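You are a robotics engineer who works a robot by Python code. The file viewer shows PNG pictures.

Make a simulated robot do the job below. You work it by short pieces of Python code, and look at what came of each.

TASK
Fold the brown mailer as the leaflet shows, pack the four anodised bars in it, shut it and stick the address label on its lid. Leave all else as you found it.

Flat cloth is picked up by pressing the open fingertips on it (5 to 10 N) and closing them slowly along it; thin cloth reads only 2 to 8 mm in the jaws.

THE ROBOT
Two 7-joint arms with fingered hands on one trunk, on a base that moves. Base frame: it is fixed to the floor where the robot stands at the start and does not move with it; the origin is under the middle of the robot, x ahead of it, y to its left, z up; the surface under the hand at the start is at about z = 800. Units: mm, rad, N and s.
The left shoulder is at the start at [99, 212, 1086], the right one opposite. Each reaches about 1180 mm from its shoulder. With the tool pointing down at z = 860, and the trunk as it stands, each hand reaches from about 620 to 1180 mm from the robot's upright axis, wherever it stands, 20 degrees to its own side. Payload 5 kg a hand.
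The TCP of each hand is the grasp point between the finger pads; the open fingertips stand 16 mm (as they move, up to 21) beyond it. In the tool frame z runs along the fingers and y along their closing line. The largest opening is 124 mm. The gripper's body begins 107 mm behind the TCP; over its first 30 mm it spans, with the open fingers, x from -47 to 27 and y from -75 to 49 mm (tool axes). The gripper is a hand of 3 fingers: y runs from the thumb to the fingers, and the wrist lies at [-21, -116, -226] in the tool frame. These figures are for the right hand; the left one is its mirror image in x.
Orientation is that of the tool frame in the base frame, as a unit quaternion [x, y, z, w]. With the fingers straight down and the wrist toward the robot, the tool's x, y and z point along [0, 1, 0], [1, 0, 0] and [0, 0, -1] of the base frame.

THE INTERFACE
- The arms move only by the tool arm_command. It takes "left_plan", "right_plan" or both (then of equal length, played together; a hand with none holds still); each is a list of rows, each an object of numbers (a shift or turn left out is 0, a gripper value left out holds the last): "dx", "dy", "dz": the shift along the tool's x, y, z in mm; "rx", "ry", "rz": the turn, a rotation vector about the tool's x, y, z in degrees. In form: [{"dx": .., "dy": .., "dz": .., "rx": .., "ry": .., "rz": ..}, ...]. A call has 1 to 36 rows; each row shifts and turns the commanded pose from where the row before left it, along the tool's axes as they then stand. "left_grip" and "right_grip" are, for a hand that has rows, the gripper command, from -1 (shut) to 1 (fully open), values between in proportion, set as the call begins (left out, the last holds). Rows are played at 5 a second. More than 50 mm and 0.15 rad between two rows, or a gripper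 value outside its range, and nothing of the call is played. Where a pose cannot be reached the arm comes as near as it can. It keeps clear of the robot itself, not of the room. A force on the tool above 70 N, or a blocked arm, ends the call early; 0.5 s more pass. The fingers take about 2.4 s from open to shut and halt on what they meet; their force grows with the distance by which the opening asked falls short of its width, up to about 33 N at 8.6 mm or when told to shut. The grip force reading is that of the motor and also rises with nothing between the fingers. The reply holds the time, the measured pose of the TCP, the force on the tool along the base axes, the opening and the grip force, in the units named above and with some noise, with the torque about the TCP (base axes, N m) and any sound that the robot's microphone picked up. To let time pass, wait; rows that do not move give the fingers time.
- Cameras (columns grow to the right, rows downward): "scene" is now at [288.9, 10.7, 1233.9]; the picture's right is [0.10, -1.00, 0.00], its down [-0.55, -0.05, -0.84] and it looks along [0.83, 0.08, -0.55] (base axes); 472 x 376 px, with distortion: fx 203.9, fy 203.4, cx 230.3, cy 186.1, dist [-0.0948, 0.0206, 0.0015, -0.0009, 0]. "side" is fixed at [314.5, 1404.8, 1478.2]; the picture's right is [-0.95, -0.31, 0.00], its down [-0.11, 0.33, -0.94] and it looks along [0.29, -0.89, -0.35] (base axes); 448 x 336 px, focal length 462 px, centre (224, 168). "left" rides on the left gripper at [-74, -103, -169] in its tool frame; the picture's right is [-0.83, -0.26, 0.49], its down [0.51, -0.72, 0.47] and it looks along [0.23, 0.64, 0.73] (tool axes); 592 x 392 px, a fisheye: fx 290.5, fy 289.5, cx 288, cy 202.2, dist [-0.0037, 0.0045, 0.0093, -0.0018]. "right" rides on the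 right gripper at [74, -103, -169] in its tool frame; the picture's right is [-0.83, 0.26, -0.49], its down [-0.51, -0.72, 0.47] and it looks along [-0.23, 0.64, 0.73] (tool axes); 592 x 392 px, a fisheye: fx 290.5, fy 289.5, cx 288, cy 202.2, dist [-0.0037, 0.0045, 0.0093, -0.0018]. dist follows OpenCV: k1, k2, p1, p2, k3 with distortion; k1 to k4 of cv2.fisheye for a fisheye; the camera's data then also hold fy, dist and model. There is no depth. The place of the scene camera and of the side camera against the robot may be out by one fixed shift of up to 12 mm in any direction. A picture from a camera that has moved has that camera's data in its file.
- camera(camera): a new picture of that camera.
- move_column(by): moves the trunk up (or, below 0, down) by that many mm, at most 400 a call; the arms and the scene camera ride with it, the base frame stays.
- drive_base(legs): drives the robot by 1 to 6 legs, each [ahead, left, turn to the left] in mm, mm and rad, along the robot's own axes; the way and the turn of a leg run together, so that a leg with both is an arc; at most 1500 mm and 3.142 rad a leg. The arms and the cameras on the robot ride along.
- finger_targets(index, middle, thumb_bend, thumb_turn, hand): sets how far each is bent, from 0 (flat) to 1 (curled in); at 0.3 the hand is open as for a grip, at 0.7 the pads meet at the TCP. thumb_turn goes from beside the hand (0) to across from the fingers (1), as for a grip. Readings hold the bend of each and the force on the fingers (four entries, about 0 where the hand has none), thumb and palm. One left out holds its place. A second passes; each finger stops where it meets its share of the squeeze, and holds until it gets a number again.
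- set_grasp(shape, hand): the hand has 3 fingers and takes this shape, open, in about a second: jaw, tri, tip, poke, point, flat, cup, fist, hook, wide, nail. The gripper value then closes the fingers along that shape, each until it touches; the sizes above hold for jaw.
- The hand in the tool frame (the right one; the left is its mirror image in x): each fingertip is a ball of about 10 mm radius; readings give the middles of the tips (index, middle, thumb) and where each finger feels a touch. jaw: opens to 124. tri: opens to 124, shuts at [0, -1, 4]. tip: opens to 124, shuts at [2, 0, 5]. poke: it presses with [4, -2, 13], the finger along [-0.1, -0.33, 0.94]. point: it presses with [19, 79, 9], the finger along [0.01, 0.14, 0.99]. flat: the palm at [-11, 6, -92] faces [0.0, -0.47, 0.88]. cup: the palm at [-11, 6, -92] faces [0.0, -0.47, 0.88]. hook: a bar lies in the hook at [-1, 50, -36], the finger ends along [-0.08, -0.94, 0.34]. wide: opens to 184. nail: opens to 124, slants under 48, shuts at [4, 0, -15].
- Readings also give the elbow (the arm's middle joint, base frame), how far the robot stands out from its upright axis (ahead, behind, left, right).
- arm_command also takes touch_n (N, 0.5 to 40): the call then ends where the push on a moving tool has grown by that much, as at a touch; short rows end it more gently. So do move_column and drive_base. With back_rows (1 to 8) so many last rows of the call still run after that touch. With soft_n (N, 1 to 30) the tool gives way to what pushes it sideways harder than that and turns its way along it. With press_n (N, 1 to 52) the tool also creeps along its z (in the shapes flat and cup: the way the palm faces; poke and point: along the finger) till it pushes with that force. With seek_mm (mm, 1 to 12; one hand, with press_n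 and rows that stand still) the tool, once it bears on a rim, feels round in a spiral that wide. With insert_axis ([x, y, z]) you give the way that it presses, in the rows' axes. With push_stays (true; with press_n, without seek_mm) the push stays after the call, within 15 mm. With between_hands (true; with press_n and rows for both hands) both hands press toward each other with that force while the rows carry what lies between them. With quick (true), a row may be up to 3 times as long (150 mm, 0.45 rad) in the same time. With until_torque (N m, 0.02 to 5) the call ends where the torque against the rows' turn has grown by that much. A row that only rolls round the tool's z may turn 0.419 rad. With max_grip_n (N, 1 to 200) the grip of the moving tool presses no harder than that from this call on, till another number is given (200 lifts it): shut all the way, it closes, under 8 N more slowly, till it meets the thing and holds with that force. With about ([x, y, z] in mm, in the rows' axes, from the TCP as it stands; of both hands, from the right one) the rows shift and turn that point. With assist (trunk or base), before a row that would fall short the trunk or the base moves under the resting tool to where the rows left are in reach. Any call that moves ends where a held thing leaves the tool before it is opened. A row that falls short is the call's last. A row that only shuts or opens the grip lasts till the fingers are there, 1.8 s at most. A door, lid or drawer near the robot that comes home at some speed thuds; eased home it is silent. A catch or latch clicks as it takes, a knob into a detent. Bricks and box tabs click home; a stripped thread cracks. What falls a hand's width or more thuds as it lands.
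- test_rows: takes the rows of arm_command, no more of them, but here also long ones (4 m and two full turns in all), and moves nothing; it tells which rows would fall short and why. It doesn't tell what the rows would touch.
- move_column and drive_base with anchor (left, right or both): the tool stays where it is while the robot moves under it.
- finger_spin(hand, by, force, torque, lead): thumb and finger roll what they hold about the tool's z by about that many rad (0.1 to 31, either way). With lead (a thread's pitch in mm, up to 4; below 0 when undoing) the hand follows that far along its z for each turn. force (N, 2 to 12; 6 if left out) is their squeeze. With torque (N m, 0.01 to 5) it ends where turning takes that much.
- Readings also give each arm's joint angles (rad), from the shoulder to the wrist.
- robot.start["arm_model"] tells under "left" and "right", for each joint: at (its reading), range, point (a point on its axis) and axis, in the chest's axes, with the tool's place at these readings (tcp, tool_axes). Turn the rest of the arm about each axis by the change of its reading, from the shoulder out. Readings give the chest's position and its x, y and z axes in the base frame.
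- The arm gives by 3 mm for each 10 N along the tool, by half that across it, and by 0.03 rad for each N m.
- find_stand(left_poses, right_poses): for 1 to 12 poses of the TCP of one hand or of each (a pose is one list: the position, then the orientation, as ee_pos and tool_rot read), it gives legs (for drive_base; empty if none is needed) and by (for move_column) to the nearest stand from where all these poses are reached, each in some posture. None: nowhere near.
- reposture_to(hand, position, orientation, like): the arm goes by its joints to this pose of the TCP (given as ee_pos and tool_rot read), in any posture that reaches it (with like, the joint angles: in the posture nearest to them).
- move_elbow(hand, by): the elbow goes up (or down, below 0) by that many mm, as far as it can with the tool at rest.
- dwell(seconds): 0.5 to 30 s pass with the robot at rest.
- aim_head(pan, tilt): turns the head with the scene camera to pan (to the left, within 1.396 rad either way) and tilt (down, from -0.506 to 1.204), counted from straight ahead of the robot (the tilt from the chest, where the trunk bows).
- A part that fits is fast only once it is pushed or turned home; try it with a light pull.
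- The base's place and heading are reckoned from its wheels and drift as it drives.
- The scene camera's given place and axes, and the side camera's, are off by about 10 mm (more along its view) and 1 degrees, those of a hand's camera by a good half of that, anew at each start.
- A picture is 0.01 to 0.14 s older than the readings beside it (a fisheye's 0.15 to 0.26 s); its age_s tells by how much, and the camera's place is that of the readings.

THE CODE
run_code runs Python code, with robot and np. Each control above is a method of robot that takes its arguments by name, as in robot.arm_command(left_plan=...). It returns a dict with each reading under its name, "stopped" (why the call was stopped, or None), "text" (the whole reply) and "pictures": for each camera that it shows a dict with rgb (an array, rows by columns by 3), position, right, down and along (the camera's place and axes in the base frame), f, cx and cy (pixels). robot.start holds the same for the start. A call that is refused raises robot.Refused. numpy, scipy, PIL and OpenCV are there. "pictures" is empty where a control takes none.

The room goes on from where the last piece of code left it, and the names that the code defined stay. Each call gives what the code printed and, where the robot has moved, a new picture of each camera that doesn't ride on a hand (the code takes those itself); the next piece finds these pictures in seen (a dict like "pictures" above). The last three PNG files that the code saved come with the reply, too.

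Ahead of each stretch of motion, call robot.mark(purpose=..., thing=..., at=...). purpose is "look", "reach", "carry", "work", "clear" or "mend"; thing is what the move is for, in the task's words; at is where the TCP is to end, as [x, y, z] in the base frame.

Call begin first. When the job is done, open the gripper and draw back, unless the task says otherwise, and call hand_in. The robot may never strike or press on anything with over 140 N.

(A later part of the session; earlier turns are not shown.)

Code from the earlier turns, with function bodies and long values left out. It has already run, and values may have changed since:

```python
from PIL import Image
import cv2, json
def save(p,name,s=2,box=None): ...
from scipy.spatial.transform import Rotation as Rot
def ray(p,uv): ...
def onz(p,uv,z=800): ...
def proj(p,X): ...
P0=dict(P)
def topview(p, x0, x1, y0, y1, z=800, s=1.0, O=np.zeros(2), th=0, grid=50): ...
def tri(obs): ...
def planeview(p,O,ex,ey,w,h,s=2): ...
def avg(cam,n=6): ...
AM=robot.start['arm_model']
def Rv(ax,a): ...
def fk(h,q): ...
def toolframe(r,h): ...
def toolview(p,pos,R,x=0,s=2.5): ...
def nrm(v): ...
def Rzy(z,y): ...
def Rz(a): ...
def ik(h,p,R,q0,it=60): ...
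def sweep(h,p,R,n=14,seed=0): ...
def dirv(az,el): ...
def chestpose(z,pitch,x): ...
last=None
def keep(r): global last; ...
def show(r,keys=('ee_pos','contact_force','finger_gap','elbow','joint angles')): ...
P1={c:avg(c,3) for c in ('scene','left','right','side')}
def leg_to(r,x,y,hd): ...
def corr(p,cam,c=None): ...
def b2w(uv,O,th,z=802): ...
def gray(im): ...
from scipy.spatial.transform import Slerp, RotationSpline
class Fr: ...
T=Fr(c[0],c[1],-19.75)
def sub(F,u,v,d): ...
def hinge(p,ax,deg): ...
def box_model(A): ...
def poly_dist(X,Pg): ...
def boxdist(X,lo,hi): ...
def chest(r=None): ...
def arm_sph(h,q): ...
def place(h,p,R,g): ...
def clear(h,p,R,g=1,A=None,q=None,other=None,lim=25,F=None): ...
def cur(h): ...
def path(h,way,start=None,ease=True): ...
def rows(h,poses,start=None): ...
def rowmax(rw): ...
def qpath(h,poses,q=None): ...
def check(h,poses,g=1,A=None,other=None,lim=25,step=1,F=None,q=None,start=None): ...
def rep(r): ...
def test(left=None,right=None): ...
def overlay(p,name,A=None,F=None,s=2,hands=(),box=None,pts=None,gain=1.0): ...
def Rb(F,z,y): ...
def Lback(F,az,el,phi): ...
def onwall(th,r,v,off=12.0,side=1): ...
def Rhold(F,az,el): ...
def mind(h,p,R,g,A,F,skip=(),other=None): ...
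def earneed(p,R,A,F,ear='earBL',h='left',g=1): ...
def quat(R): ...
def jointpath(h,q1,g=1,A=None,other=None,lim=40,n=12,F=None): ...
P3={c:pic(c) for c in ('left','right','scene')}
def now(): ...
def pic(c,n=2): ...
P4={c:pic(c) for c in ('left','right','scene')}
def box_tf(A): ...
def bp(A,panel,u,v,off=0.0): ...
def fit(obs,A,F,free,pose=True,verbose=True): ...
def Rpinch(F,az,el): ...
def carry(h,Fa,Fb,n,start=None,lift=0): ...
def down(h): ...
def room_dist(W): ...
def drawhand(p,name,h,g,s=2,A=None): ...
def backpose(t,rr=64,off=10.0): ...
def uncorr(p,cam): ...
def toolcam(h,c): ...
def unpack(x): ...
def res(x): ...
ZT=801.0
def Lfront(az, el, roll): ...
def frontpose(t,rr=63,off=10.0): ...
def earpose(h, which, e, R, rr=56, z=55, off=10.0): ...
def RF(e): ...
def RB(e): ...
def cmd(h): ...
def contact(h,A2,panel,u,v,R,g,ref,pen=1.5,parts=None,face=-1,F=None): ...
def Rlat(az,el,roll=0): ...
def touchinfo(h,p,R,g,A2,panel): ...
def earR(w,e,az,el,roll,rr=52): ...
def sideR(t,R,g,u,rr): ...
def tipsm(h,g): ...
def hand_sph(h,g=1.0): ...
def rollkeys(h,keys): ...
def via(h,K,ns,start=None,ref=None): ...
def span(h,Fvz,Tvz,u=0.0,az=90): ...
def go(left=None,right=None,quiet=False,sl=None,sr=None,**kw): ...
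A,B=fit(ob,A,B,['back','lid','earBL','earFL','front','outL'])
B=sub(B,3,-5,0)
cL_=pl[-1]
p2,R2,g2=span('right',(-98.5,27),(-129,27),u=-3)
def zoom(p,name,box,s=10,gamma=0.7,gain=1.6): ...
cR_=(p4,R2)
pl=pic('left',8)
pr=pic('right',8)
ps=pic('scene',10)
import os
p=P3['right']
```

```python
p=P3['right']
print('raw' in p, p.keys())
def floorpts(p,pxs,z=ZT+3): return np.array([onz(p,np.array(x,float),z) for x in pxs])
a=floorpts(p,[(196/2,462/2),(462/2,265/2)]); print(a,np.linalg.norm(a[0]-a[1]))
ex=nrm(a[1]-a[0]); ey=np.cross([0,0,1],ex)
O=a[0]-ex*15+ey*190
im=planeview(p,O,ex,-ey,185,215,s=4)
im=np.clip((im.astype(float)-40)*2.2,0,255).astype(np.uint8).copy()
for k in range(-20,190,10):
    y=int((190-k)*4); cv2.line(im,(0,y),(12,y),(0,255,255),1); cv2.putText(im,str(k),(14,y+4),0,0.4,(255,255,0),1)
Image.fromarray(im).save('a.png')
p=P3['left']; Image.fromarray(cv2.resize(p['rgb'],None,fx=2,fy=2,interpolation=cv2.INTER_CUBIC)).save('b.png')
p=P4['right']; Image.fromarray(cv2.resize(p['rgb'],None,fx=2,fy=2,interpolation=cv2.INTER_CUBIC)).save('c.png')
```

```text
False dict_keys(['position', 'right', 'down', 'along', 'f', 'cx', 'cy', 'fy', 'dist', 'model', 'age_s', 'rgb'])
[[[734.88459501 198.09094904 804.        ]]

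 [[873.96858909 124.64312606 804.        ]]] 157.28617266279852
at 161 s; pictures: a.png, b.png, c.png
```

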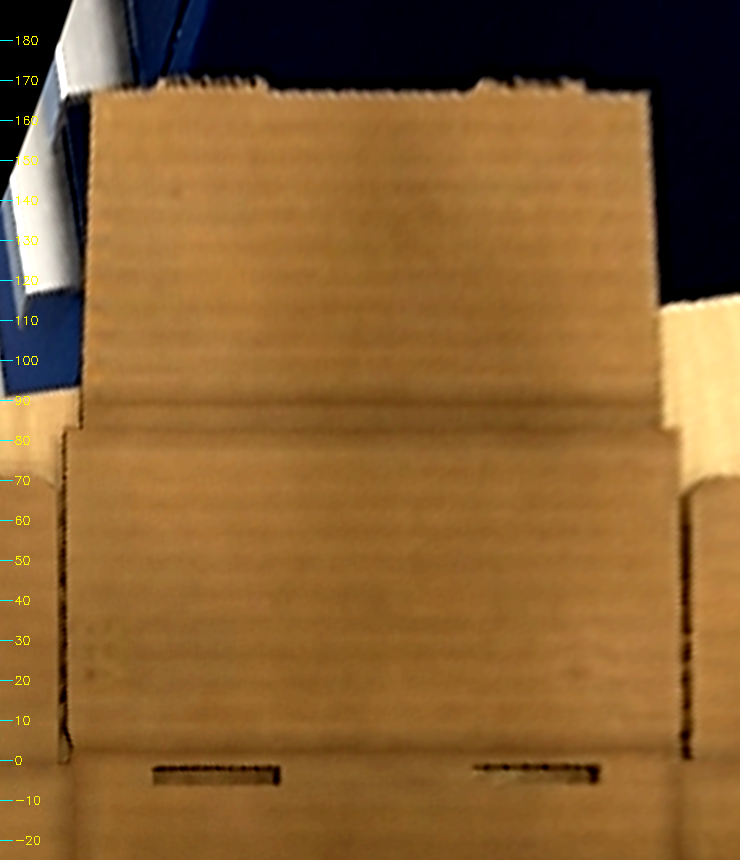

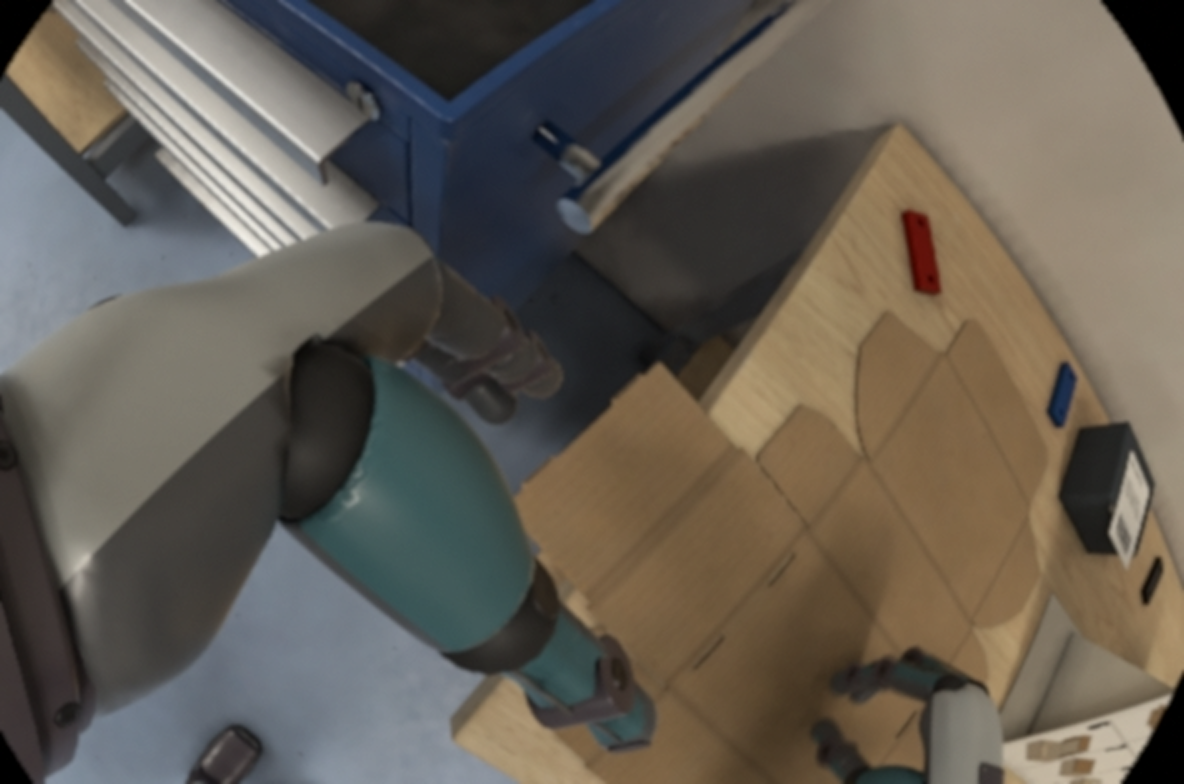

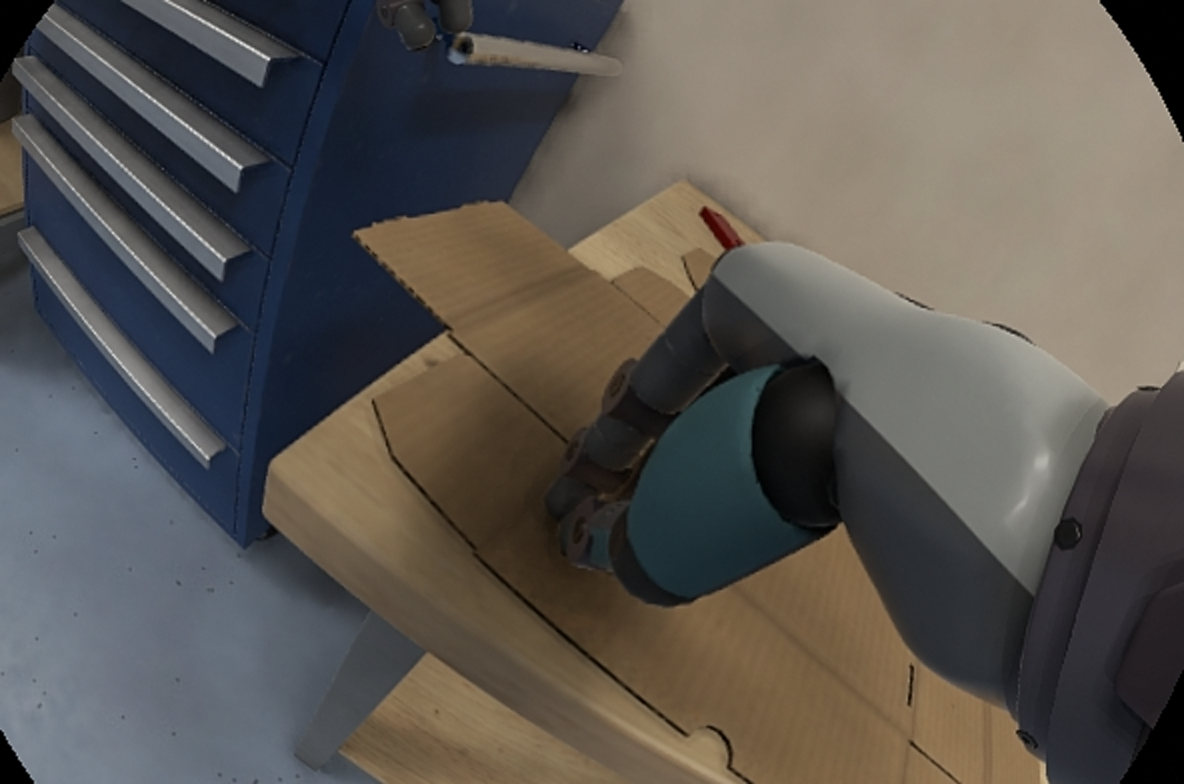

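```python
pa=B.w([-5,-116,37]); pb=B.w([-5,-116,19])
P=path('right',[(3,pa,R2),(1,pa,R2),(8,pb,R2)],start=cR_)+[(pb,R2)]*2
robot.mark(purpose='work',thing='right side wall of the mailer',at=pb.tolist())
r=go(right=P,sr=cR_,right_grip=-1,max_grip_n=22)
cR_=(pb,R2)
print(r['right_fingertips'],r['right_bend'],r['right_gripper_force'])
pl=pic('left',8); pr=pic('right',8)
zoom(pl,'l2.png',(355,230,425,320),10,1.0,2.4)
overlay(pr,'r2.png',{**A,'inR':180},s=6,box=(180,135,340,295),gain=1.7)
```

```text
t 163.4 stopped: None
  left tcp(B) [ -6.5 100.2  26.8] tips [[83, 103, 39], [82, 107, 16], [-93, 108, 28]] F [2.5 2.1 2. ] ff [3.7, 8.8, 0.0, 0.1, 10.0, 0.0] gap 158.5 q [0.77, 0.73, -0.7, 1.62, 1.82, -0.36, 0.26]
  right tcp(B) [  -5.3 -119.7   28.9] tips [[-13, -101, 25], [10, -100, 26], [-5, -126, 27]] F [-2.1 -6.9 19. ] ff [11.4, 3.2, 0.0, 0.1, 21.8, 0.1] gap 14.8 q [1.28, 0.59, -0.92, 1.39, 1.56, -1.33, -1.1]
  > left_mean force: [2.74, 1.91, 2.37]
  > left_touch: [[-9.5, 80.2, -19.1], [14.5, 80.8, -4.7], [0.3, -73.4, -16.0]]
  > right_mean force: [-4.88, -5.79, 19.38]
  > right_touch: [[8.4, 10.5, 3.7], [-15.5, 11.3, 3.2], [0.3, 2.8, 2.2]]
  > right joints allow a turn about the tool's z of: [2.618, -2.094]
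[[7.6, 18.5, 3.7], [-14.9, 19.3, 3.1], [-0.2, -6.1, 1.9]] [0.66, 0.66, 0.73, 1.0] 21.6
at 163 s; pictures: scene, side, l2.png, r2.png
```

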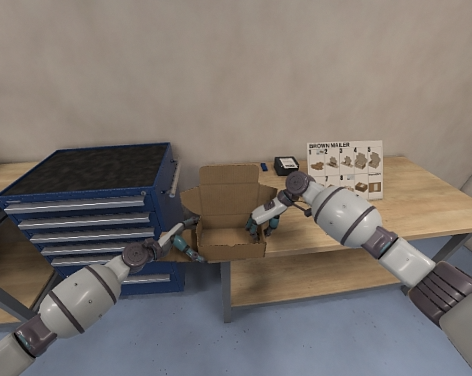

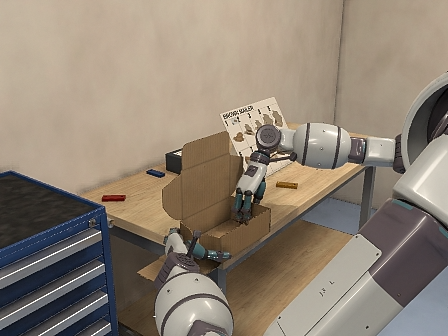

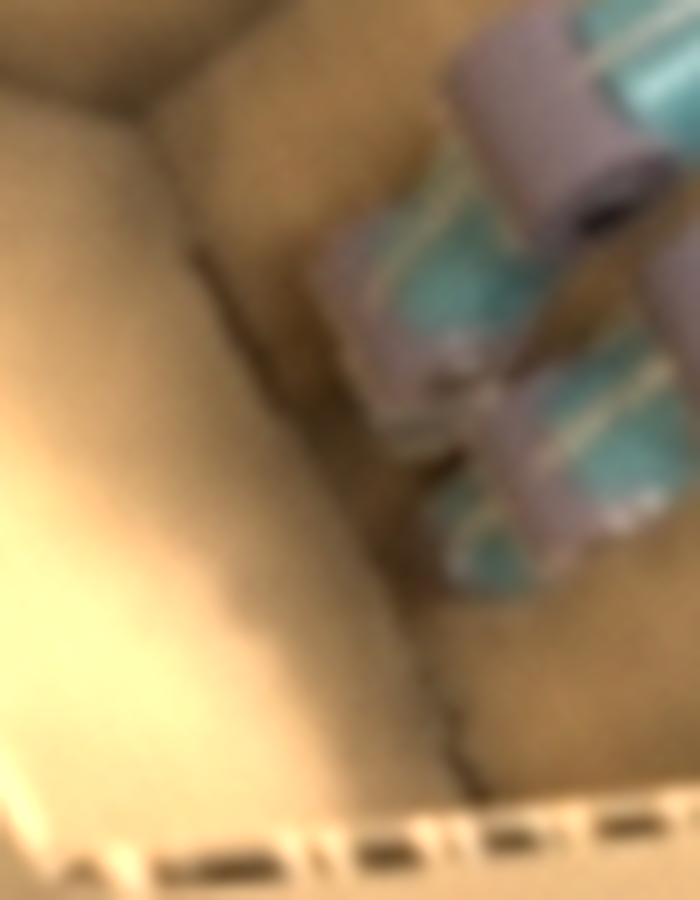

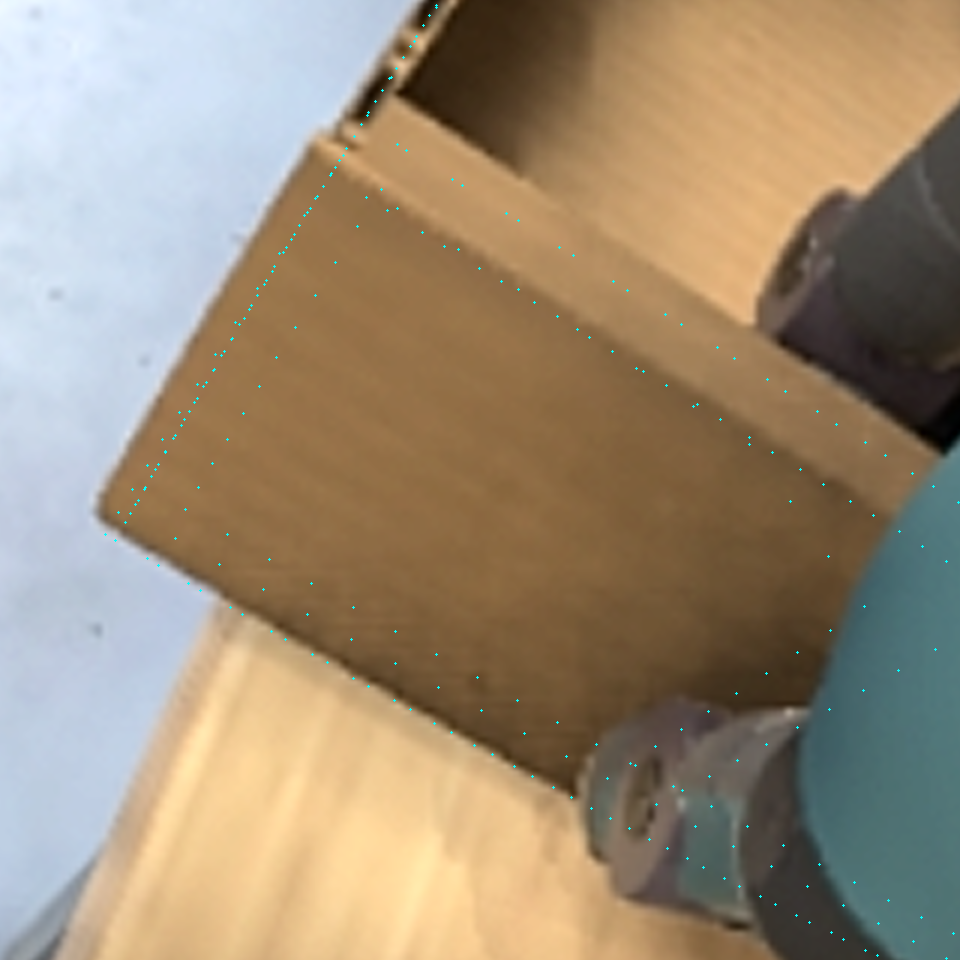

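```python
pa=B.w([-5,-116,25])
P=[cR_]+path('right',[(2,pa,R2)],start=cR_)+[(pa,R2)]*2
robot.mark(purpose='work',thing='right side wall of the mailer',at=pa.tolist())
r=go(right=P,sr=cR_,right_grip=30/62-1)
cR_=(pa,R2)
print(r['right_fingertips'],r['right_bend'],r['right_gripper_force'])
pl=pic('left',8); pr=pic('right',8)
zoom(pl,'l2.png',(355,230,425,320),10,1.0,2.4)
overlay(pr,'r2.png',{**A,'inR':180},s=6,box=(180,135,340,295),gain=1.7)
```

```text
t 166.7 stopped: None
  left tcp(B) [-6.1 98.1 25.6] tips [[84, 100, 39], [82, 104, 15], [-92, 106, 26]] F [-0.6  0.6  3.5] ff [3.8, 9.4, 0.0, 0.0, 12.7, 0.0] gap 155.9 q [0.77, 0.73, -0.7, 1.62, 1.82, -0.35, 0.26]
  right tcp(B) [  -7.1 -117.3   24.6] tips [[-16, -91, 19], [9, -91, 20], [-7, -143, 21]] F [ 1.1  1.6 -0.9] ff [0.5, 0.5, 0.1, 0.0, 0.1, 0.1] gap 31.8 q [1.28, 0.59, -0.92, 1.39, 1.55, -1.33, -1.1]
  > left_mean force: [0.33, 0.69, 3.44]
  > left_touch: [[-11.7, 79.6, -23.0], [14.8, 79.5, -4.2], [1.0, -75.3, -15.9]]
  > right_mean force: [0.44, 0.77, 0.41]
  > right_touch: [[8.8, 17.3, 5.8], [-15.3, 17.3, 5.2], -]
  > right joints allow a turn about the tool's z of: [2.618, -2.094]
[[9.2, 25.9, 5.9], [-16.1, 26.2, 4.8], [-0.5, -25.9, 3.6]] [0.6, 0.6, 0.61, 1.0] 0.0
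at 167 s; pictures: scene, side, l2.png, r2.png
```

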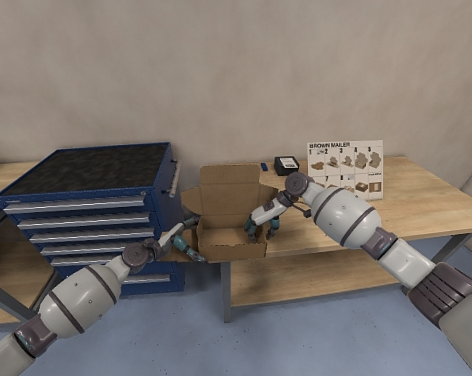

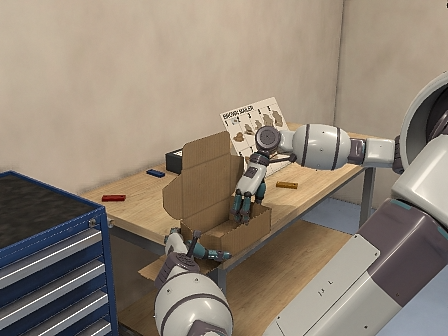

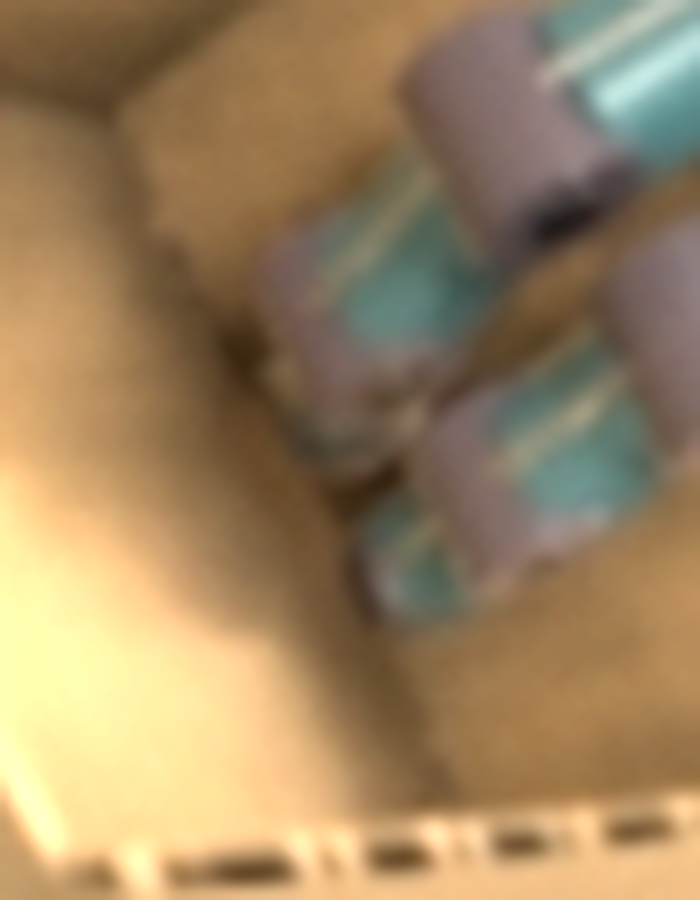

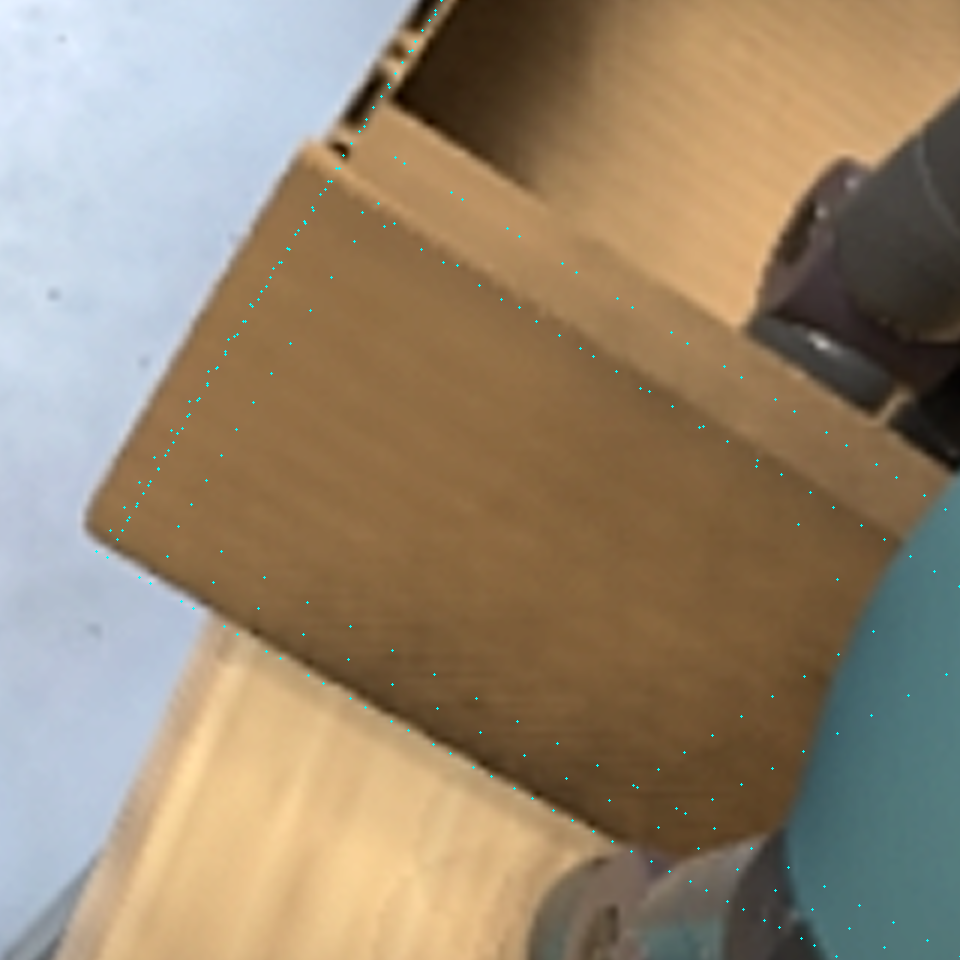

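```python
S_,nm=hand_sph('left',0)
for s_,n_ in zip(S_,nm):
    if n_.startswith(('thb','idx','mid')): print(n_,np.round(s_,1))
print(B.l(cL_[0]), np.round(B.R.T@cL_[1],2))
```

```text
idx [-14.  45. -92.  13.]
idx [-13.5  44.5 -83.   13. ]
idx [-13.1  44.  -74.   13. ]
idx [-12.6  43.5 -65.   13. ]
idx [-12.2  43.  -56.   13. ]
idx [-11.7  42.5 -47.   13. ]
idx [-11.2  42.  -38.   13. ]
idx [-10.6  37.5 -31.   12.6]
idx [ -9.9  33.  -24.   12.2]
idx [ -9.2  28.5 -17.   11.9]
idx [ -8.5  24.  -10.   11.5]
idx [-8.5 17.  -2.5 10.8]
idx_tip [-8.5 10.   5.  10. ]
mid [ 18.  45. -92.  13.]
mid [ 17.8  44.5 -83.   13. ]
mid [ 17.7  44.  -74.   13. ]
mid [ 17.5  43.5 -65.   13. ]
mid [ 17.3  43.  -56.   13. ]
mid [ 17.2  42.5 -47.   13. ]
mid [ 17.  42. -38.  13.]
mid [ 16.8  37.5 -31.   12.6]
mid [ 16.5  33.  -24.   12.2]
mid [ 16.2  28.5 -17.   11.9]
mid [ 16.   24.  -10.   11.5]
mid [16.  17.  -2.5 10.8]
mid_tip [16. 10.  5. 10.]
thb [  -5.  -35. -120.   22.]
thb [  -4.6  -35.  -111.1   21.1]
thb [  -4.1  -35.  -102.3   20.3]
thb [ -3.7 -35.  -93.4  19.4]
thb [ -3.3 -35.  -84.6  18.6]
thb [ -2.9 -35.  -75.7  17.7]
thb [ -2.4 -35.  -66.9  16.9]
thb [ -2. -35. -58.  16.]
thb [ -1.5 -32.5 -48.5  15.2]
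thb [ -1.  -30.  -39.   14.5]
thb [ -0.5 -27.5 -29.5  13.8]
thb [ -0. -25. -20.  13.]
thb [ -0.  -20.3 -12.   12. ]
thb [ -0.  -15.7  -4.   11. ]
thb_tip [ -0. -11.   4.  10.]
thb_tip [ 0.  -7.  10.9  8.5]
[-6.30863175 97.29878838 26.        ] [[ 0.03  1.   -0.03]
 [ 0.34 -0.04 -0.94]
 [-0.94  0.01 -0.34]]
at 167 s; pictures: none, as the robot has not moved
```

```python
A.update(inR=176,front=88,back=88,lid=2)
THE=np.array([0,-7,10.9])
pR=B.w([14,-117,32]); PR1=path('right',[(4,pR,R2)],start=cR_)
oR=place('right',pR,R2,0.08)[0]
Rp=Rlat(-72,48)
Xp=B.w([-42,-107.5,85+8.5])
pL0,RL0=cL_
way=[(1,pL0,RL0),(4,B.w([-8,150,32]),RL0)]
PL1=path('left',way,start=cL_)
Rm=Rlat(-85,35,-50)
print(np.round(B.R.T@Rm,2))
for ro in (-50,50): print(ro,np.degrees(Rot.from_matrix(RL0.T@Rlat(-85,35,ro)).magnitude()))
print(np.degrees(Rot.from_matrix(RL0.T@Rp).magnitude()))
print(clear('left',Xp-Rp@THE,Rp,0,A,other=oR,lim=40))
print(check('right',PR1,0.08,A,lim=30))
```

```text
[[ 0.6   0.8   0.07]
 [ 0.49 -0.3  -0.82]
 [-0.63  0.53 -0.57]]
-50 39.36642745566253
50 136.42380309071987
83.11035884107616
['front:thb:21', 'earFR:thb_tip:6', 'outR:thb_tip:5', 'stripR:thb_tip:1', 'inR:thb_tip:1', 'other:mid:-4']
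right 4 rows, max (np.float64(7.0), np.float64(0.008))
   0 ['bench:thb_tip:6', 'floor:thb_tip:6', 'earFR:idx_tip:3', 'earBR:mid_tip:3', 'dustR:wrist:22', 'outR:thb_tip:-0', 'stripR:thb:16', 'inR:idx_tip:-7']  
   1 ['bench:thb_tip:8', 'floor:thb_tip:8', 'earFR:idx_tip:2', 'earBR:mid_tip:2', 'dustR:wrist:17', 'outR:thb_tip:0', 'stripR:thb:16', 'inR:idx_tip:-7']  
   2 ['bench:thb_tip:11', 'floor:thb_tip:11', 'earFR:idx_tip:4', 'earBR:mid_tip:2', 'dustR:wrist:11', 'outR:thb_tip:1', 'stripR:thb:16', 'inR:idx_tip:-7']  
   3 ['bench:thb_tip:12', 'floor:thb_tip:12', 'lid:palm:28', 'earFR:idx_tip:5', 'earBR:mid_tip:2', 'dustR:wrist:8', 'outR:thb_tip:1', 'stripR:thb:16', 'inR:idx_tip:-7']  
   q end [ 1.31  0.56 -0.92  1.32  1.55 -1.35 -1.13] elbow [-317. -493.  241.]
[ 1.31416513  0.5581913  -0.92436733  1.31966827  1.55418909 -1.35433169
 -1.12582464]
at 167 s; pictures: none, as the robot has not moved
```

```python
pR=B.w([8,-117,32]); PR1=path('right',[(4,pR,R2)],start=cR_)
oR=place('right',pR,R2,0.08)[0]
qL=np.array(last['left_joint angles'])
for az,el,ro in [(-72,35,0),(-60,35,0),(-50,35,0),(-50,45,0),(-40,40,0),(-60,35,-20),(-45,30,-15)]:
    Rp=Rlat(az,el,ro); Xp=B.w([-46,-107.5,85+8.5]); pp=Xp-Rp@THE
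    Pq=path('left',[(6,B.w([-60,150,120]),Rlat(-80,25,-50)),(10,pp,Rp)],start=cL_)
    qs=qpath('left',Pq)
    print(az,el,ro,clear('left',pp,Rp,0,A,qs[-1][0],other=oR,lim=30),np.round(qs[-1][0],2),round(qs[-1][1],1))
print(np.array(AM['left']['range']).T)
```

```text
-72 35 0 ['front:wrist:8', 'earFL:wrist:10', 'earFR:thb_tip:6', 'outR:thb_tip:5', 'stripR:thb_tip:1', 'inR:thb_tip:1', 'other:mid:-3'] [ 0.75  0.31 -0.51  1.67  1.75 -0.68 -1.21] 0.1
-60 35 0 ['front:thb:5', 'earFR:thb_tip:6', 'outR:thb_tip:5', 'stripR:thb_tip:1', 'inR:thb_tip:1', 'other:mid:-1'] [ 0.71  0.36 -0.6   1.79  1.48 -0.39 -0.94] 0.1
-50 35 0 ['front:thb:2', 'earFR:thb_tip:6', 'outR:thb_tip:5', 'stripR:thb_tip:1', 'inR:thb_tip:1', 'other:mid:0'] [ 0.63  0.3  -0.57  1.86  0.91 -0.31 -0.49] 0.1
-50 45 0 ['front:thb:9', 'earFR:thb_tip:6', 'outR:thb_tip:5', 'stripR:thb_tip:1', 'inR:thb_tip:1', 'other:mid:-4'] [ 0.71  0.33 -0.61  1.91  0.63 -0.52 -0.15] 0.1
-40 40 0 ['front:thb:4', 'earFR:thb_tip:6', 'outR:thb_tip:5', 'stripR:thb_tip:1', 'inR:thb_tip:1', 'other:mid:-0'] [ 0.54  0.14 -0.48  1.94  0.38 -0.48 -0.16] 0.1
-60 35 -20 ['front:thb:4', 'earFR:thb_tip:6', 'outR:thb_tip:5', 'stripR:thb_tip:1', 'inR:thb_tip:1', 'other:mid:-8'] [ 0.62  0.28 -0.54  1.85  0.85 -0.34 -0.17] 0.1
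-45 30 -15 ['front:thb:-2', 'earFR:thb_tip:6', 'outR:thb_tip:5', 'stripR:thb_tip:1', 'inR:thb_tip:1', 'other:mid:-0'] [ 0.44  0.05 -0.39  1.89  0.64 -0.27 -0.32] 0.1
[[-1.15192 -0.40143 -2.56563  0.03491 -2.86234 -2.00713 -3.00197]
 [ 2.96706  2.56563  2.56563  2.51327  2.86234  2.00713  3.00197]]
at 167 s; pictures: none, as the robot has not moved
```

```python
pR=B.w([13,-117,32]); PR1=path('right',[(4,pR,R2)],start=cR_)
oR=place('right',pR,R2,0.08)[0]
for az,el,ro in [(-72,45,20),(-72,45,30),(-60,45,20),(-60,42,30),(-50,45,20),(-50,45,30),(-40,45,20),(-40,45,35),(-30,45,30),(-80,45,30)]:
    Rp=Rlat(az,el,ro); Xp=B.w([-48,-107.5,85+8.5]); pp=Xp-Rp@THE
    Pq=path('left',[(6,B.w([-60,150,120]),Rlat(-80,25,-50)),(10,pp,Rp)],start=cL_)
    qs=qpath('left',Pq)
    print(az,el,ro,[x for x in clear('left',pp,Rp,0,A,qs[-1][0],other=oR,lim=30) if 'thb_tip' not in x],np.round(qs[-1][0],2),round(qs[-1][1],1),round(np.degrees(Rot.from_matrix(RL0.T@Rp).magnitude())))
```

```text
-72 45 20 ['front:thb:20', 'other:mid:13'] [ 0.91  0.35 -0.61  1.64  1.68 -0.89 -1.3 ] 0.0 101
-72 45 30 ['front:idx_tip:17', 'other:mid:19'] [ 0.94  0.34 -0.6   1.6   1.71 -1.02 -1.45] 0.0 111
-60 45 20 ['front:thb:15', 'other:mid:12'] [ 0.87  0.41 -0.67  1.77  1.44 -0.64 -1.04] 0.0 97
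-60 42 30 ['front:thb:16', 'other:mid:18'] [ 0.85  0.37 -0.61  1.73  1.57 -0.77 -1.33] 0.0 106
-50 45 20 ['front:thb:11', 'other:mid:11'] [ 0.84  0.43 -0.71  1.86  1.06 -0.51 -0.66] 0.1 94
-50 45 30 ['front:thb:14', 'other:mid:15'] [ 0.87  0.43 -0.72  1.83  1.24 -0.59 -0.94] 0.1 102
-40 45 20 ['front:thb:8', 'other:mid:10'] [ 0.74  0.35 -0.66  1.92  0.62 -0.54 -0.34] 0.1 91
-40 45 35 ['front:thb:12', 'other:mid:16'] [ 0.85  0.43 -0.74  1.89  0.9  -0.56 -0.68] 0.1 104
-30 45 30 ['front:thb:8', 'other:mid:13'] [ 0.72  0.31 -0.66  1.96  0.42 -0.61 -0.31] 0.1 97
-80 45 30 ['front:idx_tip:17', 'other:thb:19'] [ 0.99  0.3  -0.59  1.49  1.79 -1.17 -1.55] 0.1 115
at 167 s; pictures: none, as the robot has not moved
```

```python
Rp=Rlat(-60,45,20); Xp=B.w([-47,-107.5,85+8.5]); pp=Xp-Rp@THE
def slerp(Ra,Rb_,t): return Slerp([0,1],Rot.from_matrix([Ra,Rb_]))([t]).as_matrix()[0]
up=np.array([0,0,1.0])
way=[(1,pL0,RL0),(4,B.w([-10,148,34]),RL0),(5,B.w([-48,160,125]),slerp(RL0,Rp,0.3)),(5,B.w([-62,20,150]),slerp(RL0,Rp,0.72)),(6,pp+up*16,Rp)]
PL=path('left',way,start=cL_)
gs=[1.4]*5+list(np.clip(1.4-np.arange(1,17)*0.2/2.4*1.2,0,2))
check('left',PL,gs,A,other=oR,lim=16,start=cL_)
test(left=PL[:21])
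```

```text
left 21 rows, max (np.float64(35.9), np.float64(0.157))
   0 ['bench:mid_tip:5', 'floor:mid_tip:5', 'front:thb:0', 'back:idx_tip:-1', 'earFL:thb:0', 'earBL:idx:1', 'outL:mid:10']  
   1 ['bench:mid_tip:10', 'floor:mid_tip:5', 'front:thb:5', 'back:idx_tip:-1', 'earFL:thb:5', 'earBL:mid_tip:2', 'outL:mid_tip:8']  
   2 ['floor:mid_tip:7', 'front:thb:15', 'back:idx_tip:-2', 'earFL:thb:15', 'earBL:idx_tip:-2', 'outL:mid_tip:5']  
   3 ['back:idx_tip:7', 'earBL:idx_tip:7', 'outL:mid_tip:7']  
   4 ['outL:mid_tip:9']  
   6 ['earBL:idx_tip:15', 'dustL:idx:12']  
   12 ['front:thb_tip:15']  
   17 ['other:mid_tip:14']  
   18 ['other:mid_tip:8']  
   19 ['other:mid:8']  
   20 ['other:mid:8']  
   q end [ 0.94  0.48 -0.76  1.79  1.47 -0.57 -0.98] elbow [-335.  362.  121.]
test: every row is in reach
left fingertips at the last pose, as now bent (base frame): [[576.0, 84.0, 987.0], [600.0, 80.0, 987.0], [626.0, 206.0, 870.0]]
at 167 s; pictures: scene, side
```

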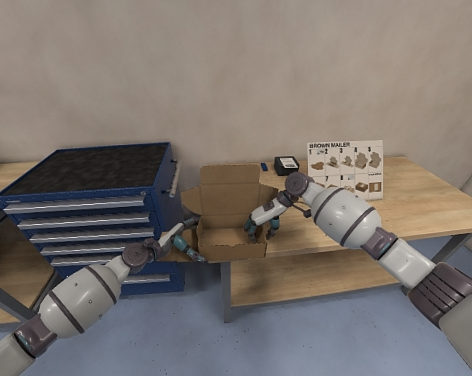

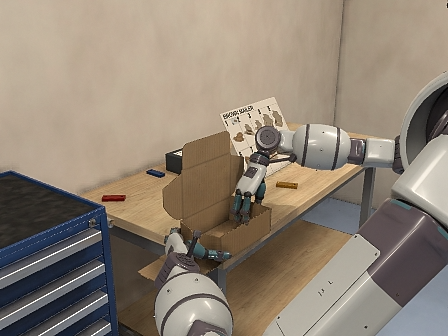

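```python
pR=B.w([13,-116,32]); PR1=path('right',[(2,pR,R2)],start=cR_)+[(pR,R2)]*3
robot.mark(purpose='mend',thing='right side wall of the mailer',at=pR.tolist())
r=go(right=PR1,sr=cR_,right_grip=-1,max_grip_n=6); cR_=(pR,R2)
way=[(1,pL0,RL0),(4,B.w([-10,150,34]),RL0),(5,B.w([-48,160,125]),slerp(RL0,Rp,0.28)),(6,B.w([-66,30,150]),slerp(RL0,Rp,0.72)),(6,pp+up*16,Rp)]
PL=path('left',way,start=cL_)
print(rowmax(rows('left',PL,cL_)))
robot.mark(purpose='mend',thing='top of the right side wall',at=PL[-1][0].tolist())
r=go(left=PL[:4],sl=cL_,left_grip=0.95,quiet=True)
r=go(left=PL[4:18],sl=PL[3],left_grip=-1,max_grip_n=200); cL_=PL[17]
pl=pic('left',4); pr=pic('right',4)
overlay(pl,'l.png',None,s=2); overlay(pr,'r.png',{**A,'inR':180},s=2)
```

```text
t 168.3 stopped: None
  left tcp(B) [-6.2 98.  25.7] tips [[83, 101, 38], [82, 104, 15], [-91, 106, 26]] F [0.4 1.1 2.8] ff [4.6, 9.8, 0.0, 0.0, 13.3, 0.0] gap 155.8 q [0.77, 0.73, -0.7, 1.62, 1.82, -0.35, 0.26]
  right tcp(B) [   9.9 -118.1   32.8] tips [[2, -93, 29], [26, -94, 29], [10, -130, 30]] F [-0.9 -2.3 -0.1] ff [0.4, 0.8, 0.0, 0.1, 3.3, 0.0] gap 22.8 q [1.3, 0.56, -0.92, 1.34, 1.56, -1.35, -1.12]
  > left_mean force: [0.48, 0.61, 3.21]
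  > left_touch: [[-11.9, 80.3, -22.2], [15.2, 81.3, -4.7], [1.3, -73.6, -16.1]]
  > right_mean force: [-0.52, -0.63, -0.14]
  > right_touch: [-, [-15.3, 16.2, 6.5], [-0.1, -3.5, 3.8]]
  > right joints allow a turn about the tool's z of: [2.618, -2.094]
(np.float64(30.7), np.float64(0.135))
t 174.9 stopped: None
  left tcp(B) [-59.6 -26.6 142.2] tips [[-54, -63, 171], [-32, -57, 172], [-74, 6, 101]] F [0.2 0.1 0.4] ff [0.0, 0.1, 0.0, 0.1, 0.0, 0.0] gap 82.2 q [0.86, 0.6, -0.65, 1.87, 1.56, -0.57, -0.76]
  right tcp(B) [  13.1 -116.5   31.2] tips [[5, -94, 27], [29, -95, 27], [12, -123, 28]] F [-0.7 -0.4  0.6] ff [0.8, 0.7, 0.0, 0.0, 1.7, 0.1] gap 16.3 q [1.31, 0.56, -0.92, 1.33, 1.55, -1.35, -1.12]
  > right_touch: [[8.8, 12.4, 3.4], [-14.6, 11.7, 3.8], [0.4, 1.4, 2.7]]
  > left joints allow a turn about the tool's z of: [3.142, -2.618]
at 177 s; pictures: scene, side, l.png, r.png
```

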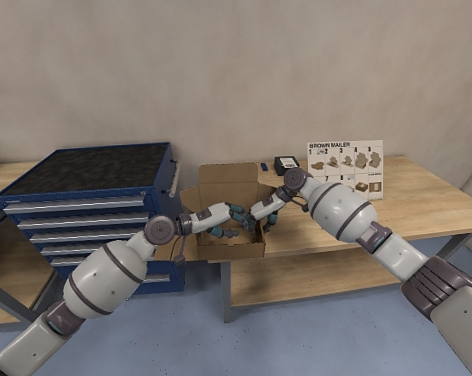

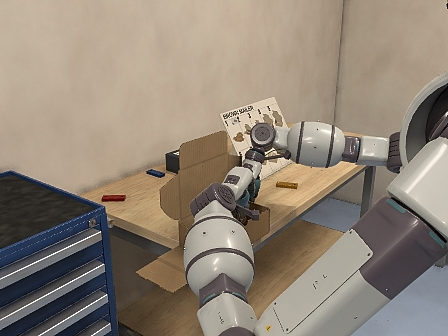

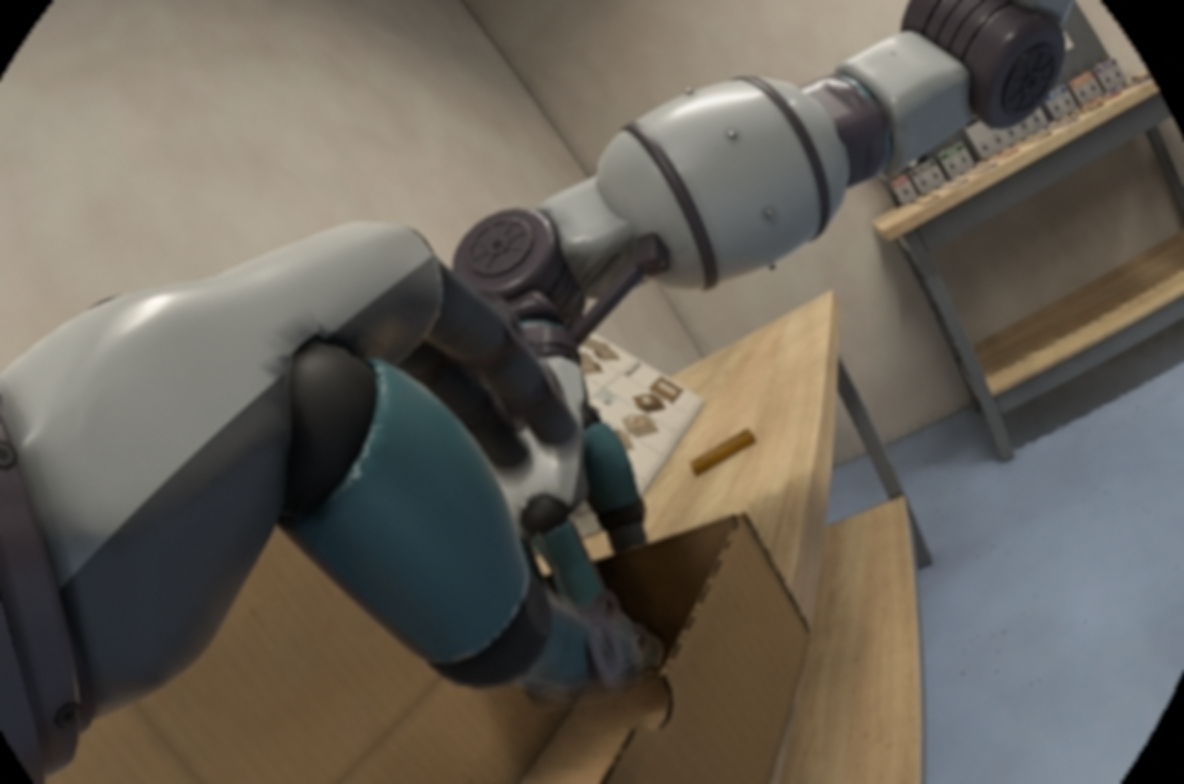

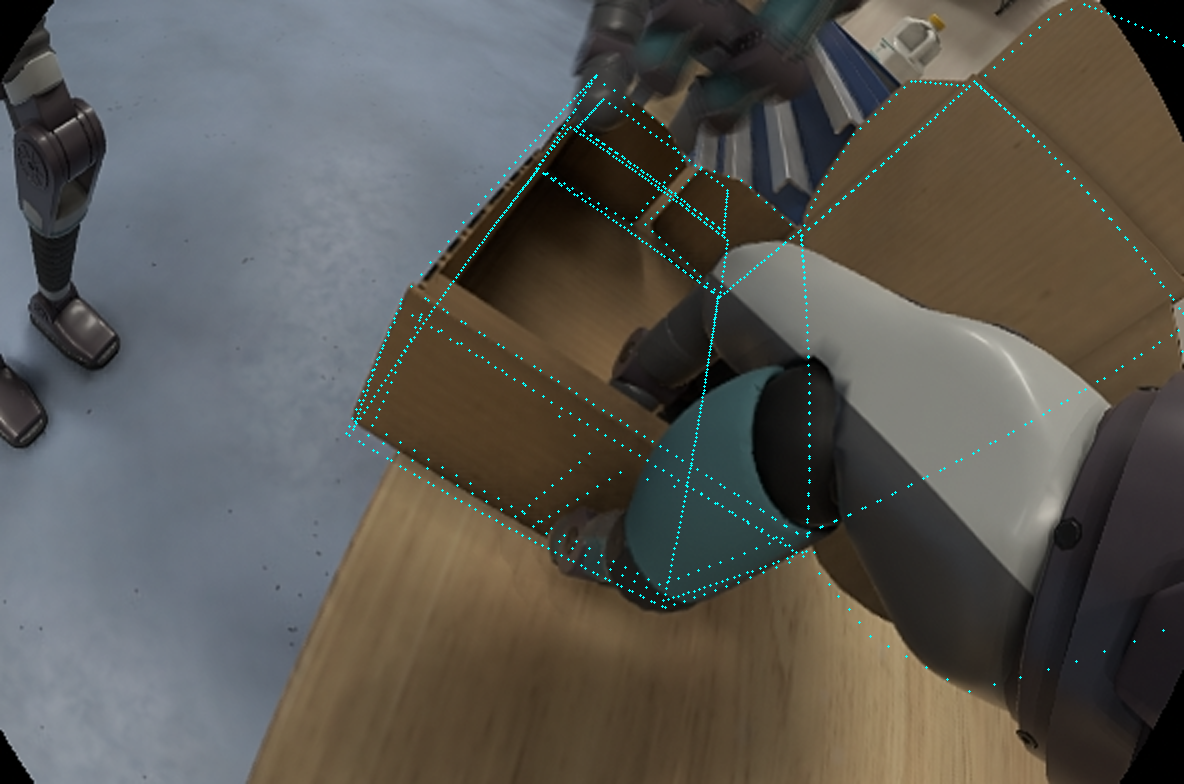

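```python
r=keep(robot.camera(camera='left')); rep(r)
pl=pic('left',8); pr=pic('right',8)
overlay(pl,'l.png',None,s=8,box=(290,235,420,350),gain=2.2)
overlay(pr,'r.png',None,s=6,box=(165,115,325,275),gain=2.0)
```

```text
Traceback (most recent call last):
  File "code85", line 1, in <module>
    r=keep(robot.camera(camera='left')); rep(r)
                                         ~~~^^^
  File "code11", line 139, in rep
    print('t',r['time_s'],'stopped:',r['stopped'])
              ~^^^^^^^^^^
KeyError: 'time_s'
at 177 s; pictures: none, as the robot has not moved
```

```python
print(list(r.keys()))
t=robot.test_rows(left_plan=[{'dx':0}])
print(list(t.keys())); print(t['text'][:1500])
pl=pic('left',8); pr=pic('right',8)
overlay(pl,'l.png',None,s=8,box=(290,235,420,350),gain=2.2)
overlay(pr,'r.png',None,s=6,box=(165,115,325,275),gain=2.0)
```

```text
['stopped', 'text', 'taken', 'pictures']
['stopped', 'text', 'every row is in reach', 'left fingertips at the last pose, as now bent (base frame)', 'pictures']
every row is in reach
left fingertips at the last pose, as now bent (base frame): [[618.0, 211.0, 945.0], [643.0, 210.0, 947.0], [627.0, 230.0, 929.0]]
at 177 s; pictures: scene, side, l.png, r.png
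```

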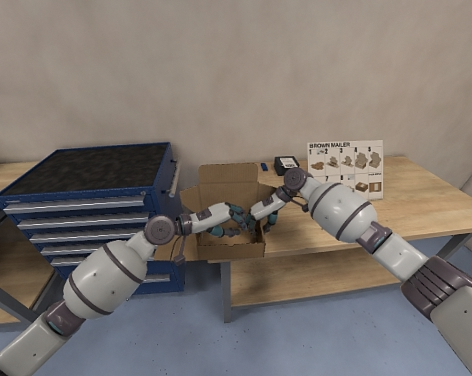

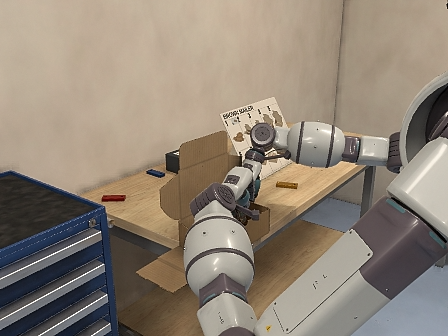

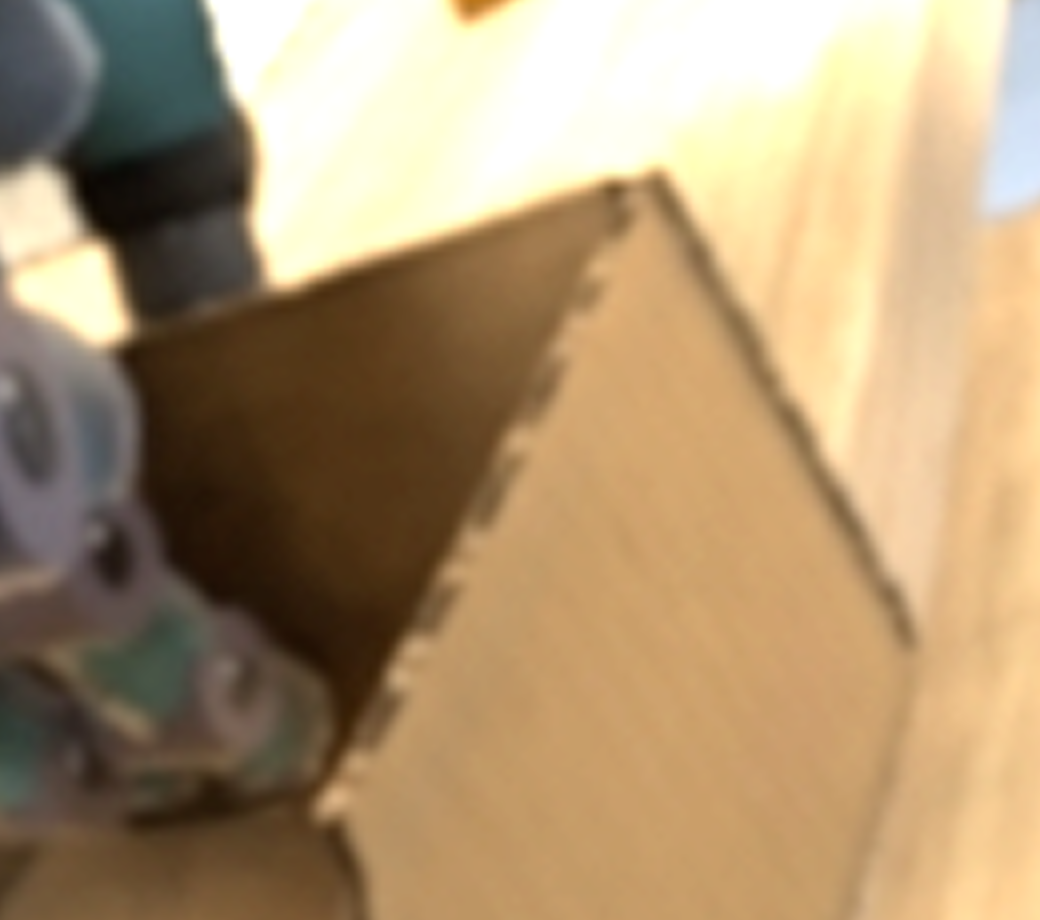

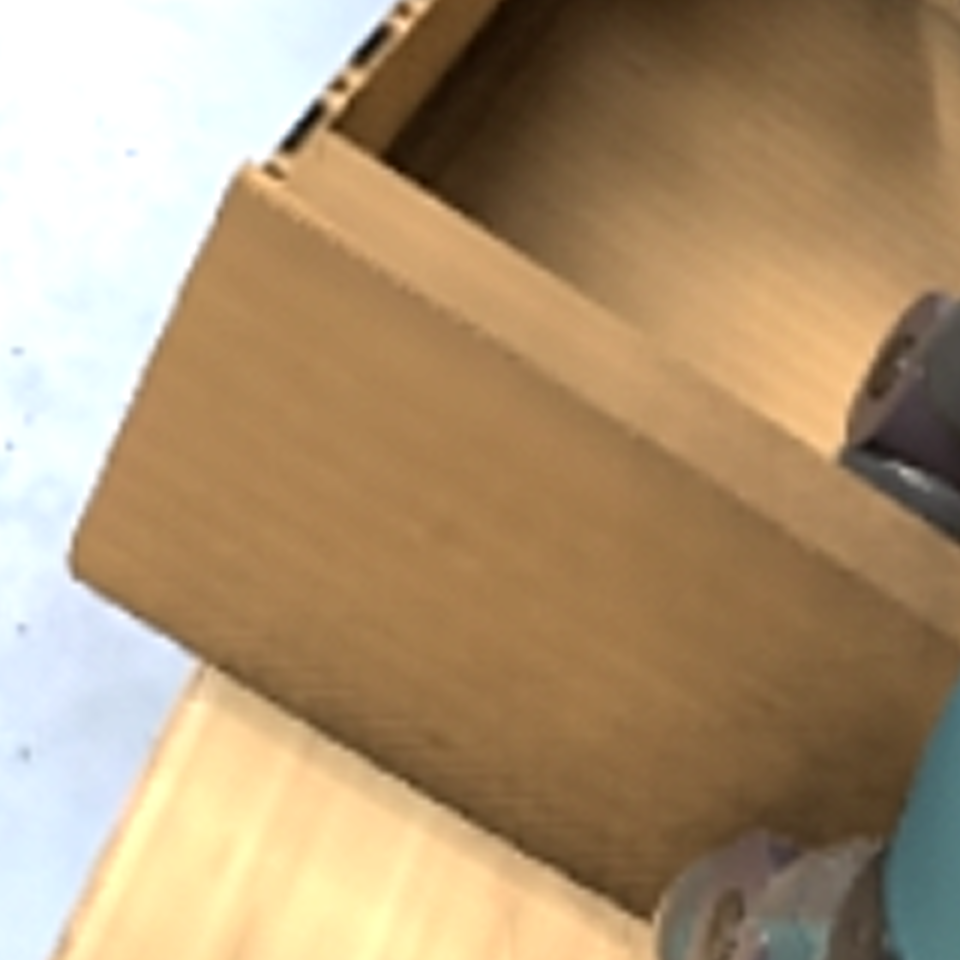

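```python
for n,a,b in [('strip inner',(219.5,136.3),(366,257.3)),('outer top',(205.8,141.7),(372,256)),('outer bottom',(176.5,209.8),(403.9,314.5))]:
    print(n,tri([(pr,a),(pl,b)]) if False else '')
    o1,o2=pr['position'],pl['position']; d1,d2=ray(pr,np.array([a]))[0],ray(pl,np.array([b]))[0]
    t_=np.linalg.lstsq(np.c_[d1,-d2],o2-o1,rcond=None)[0]; X1,X2=o1+d1*t_[0],o2+d2*t_[1]
    print(np.round(B.l((X1+X2)/2),1),np.round(np.linalg.norm(X1-X2),1))
# strip edges along their length, at z=85.5 / 83
for n,pts,z in [('inner',[(330,131),(620,318),(840,462)],85.5),('outer',[(290,195),(630,425),(950,640)],83),('foot',[(75,578),(400,780),(640,915)],0.5)]:
    print(n,np.round(B.l(onz(pr,np.array(pts)/6+[164.5,114.5],ZT+z)),1).tolist())
```

```text
strip inner 
[ -78.3 -104.3   86.7] 6.2
outer top 
[ -82.6 -109.9   83.1] 4.6
outer bottom 
[ -81.1 -113.2    2.5] 4.3
inner [[-75.7, -101.3, 85.5], [-41.3, -101.8, 85.5], [-14.2, -102.1, 85.5]]
outer [[-75.3, -109.1, 83.0], [-35.3, -111.0, 83.0], [4.5, -112.6, 83.0]]
foot [[-78.5, -111.8, 0.5], [-26.9, -113.1, 0.5], [11.9, -113.4, 0.5]]
at 177 s; pictures: none, as the robot has not moved
```

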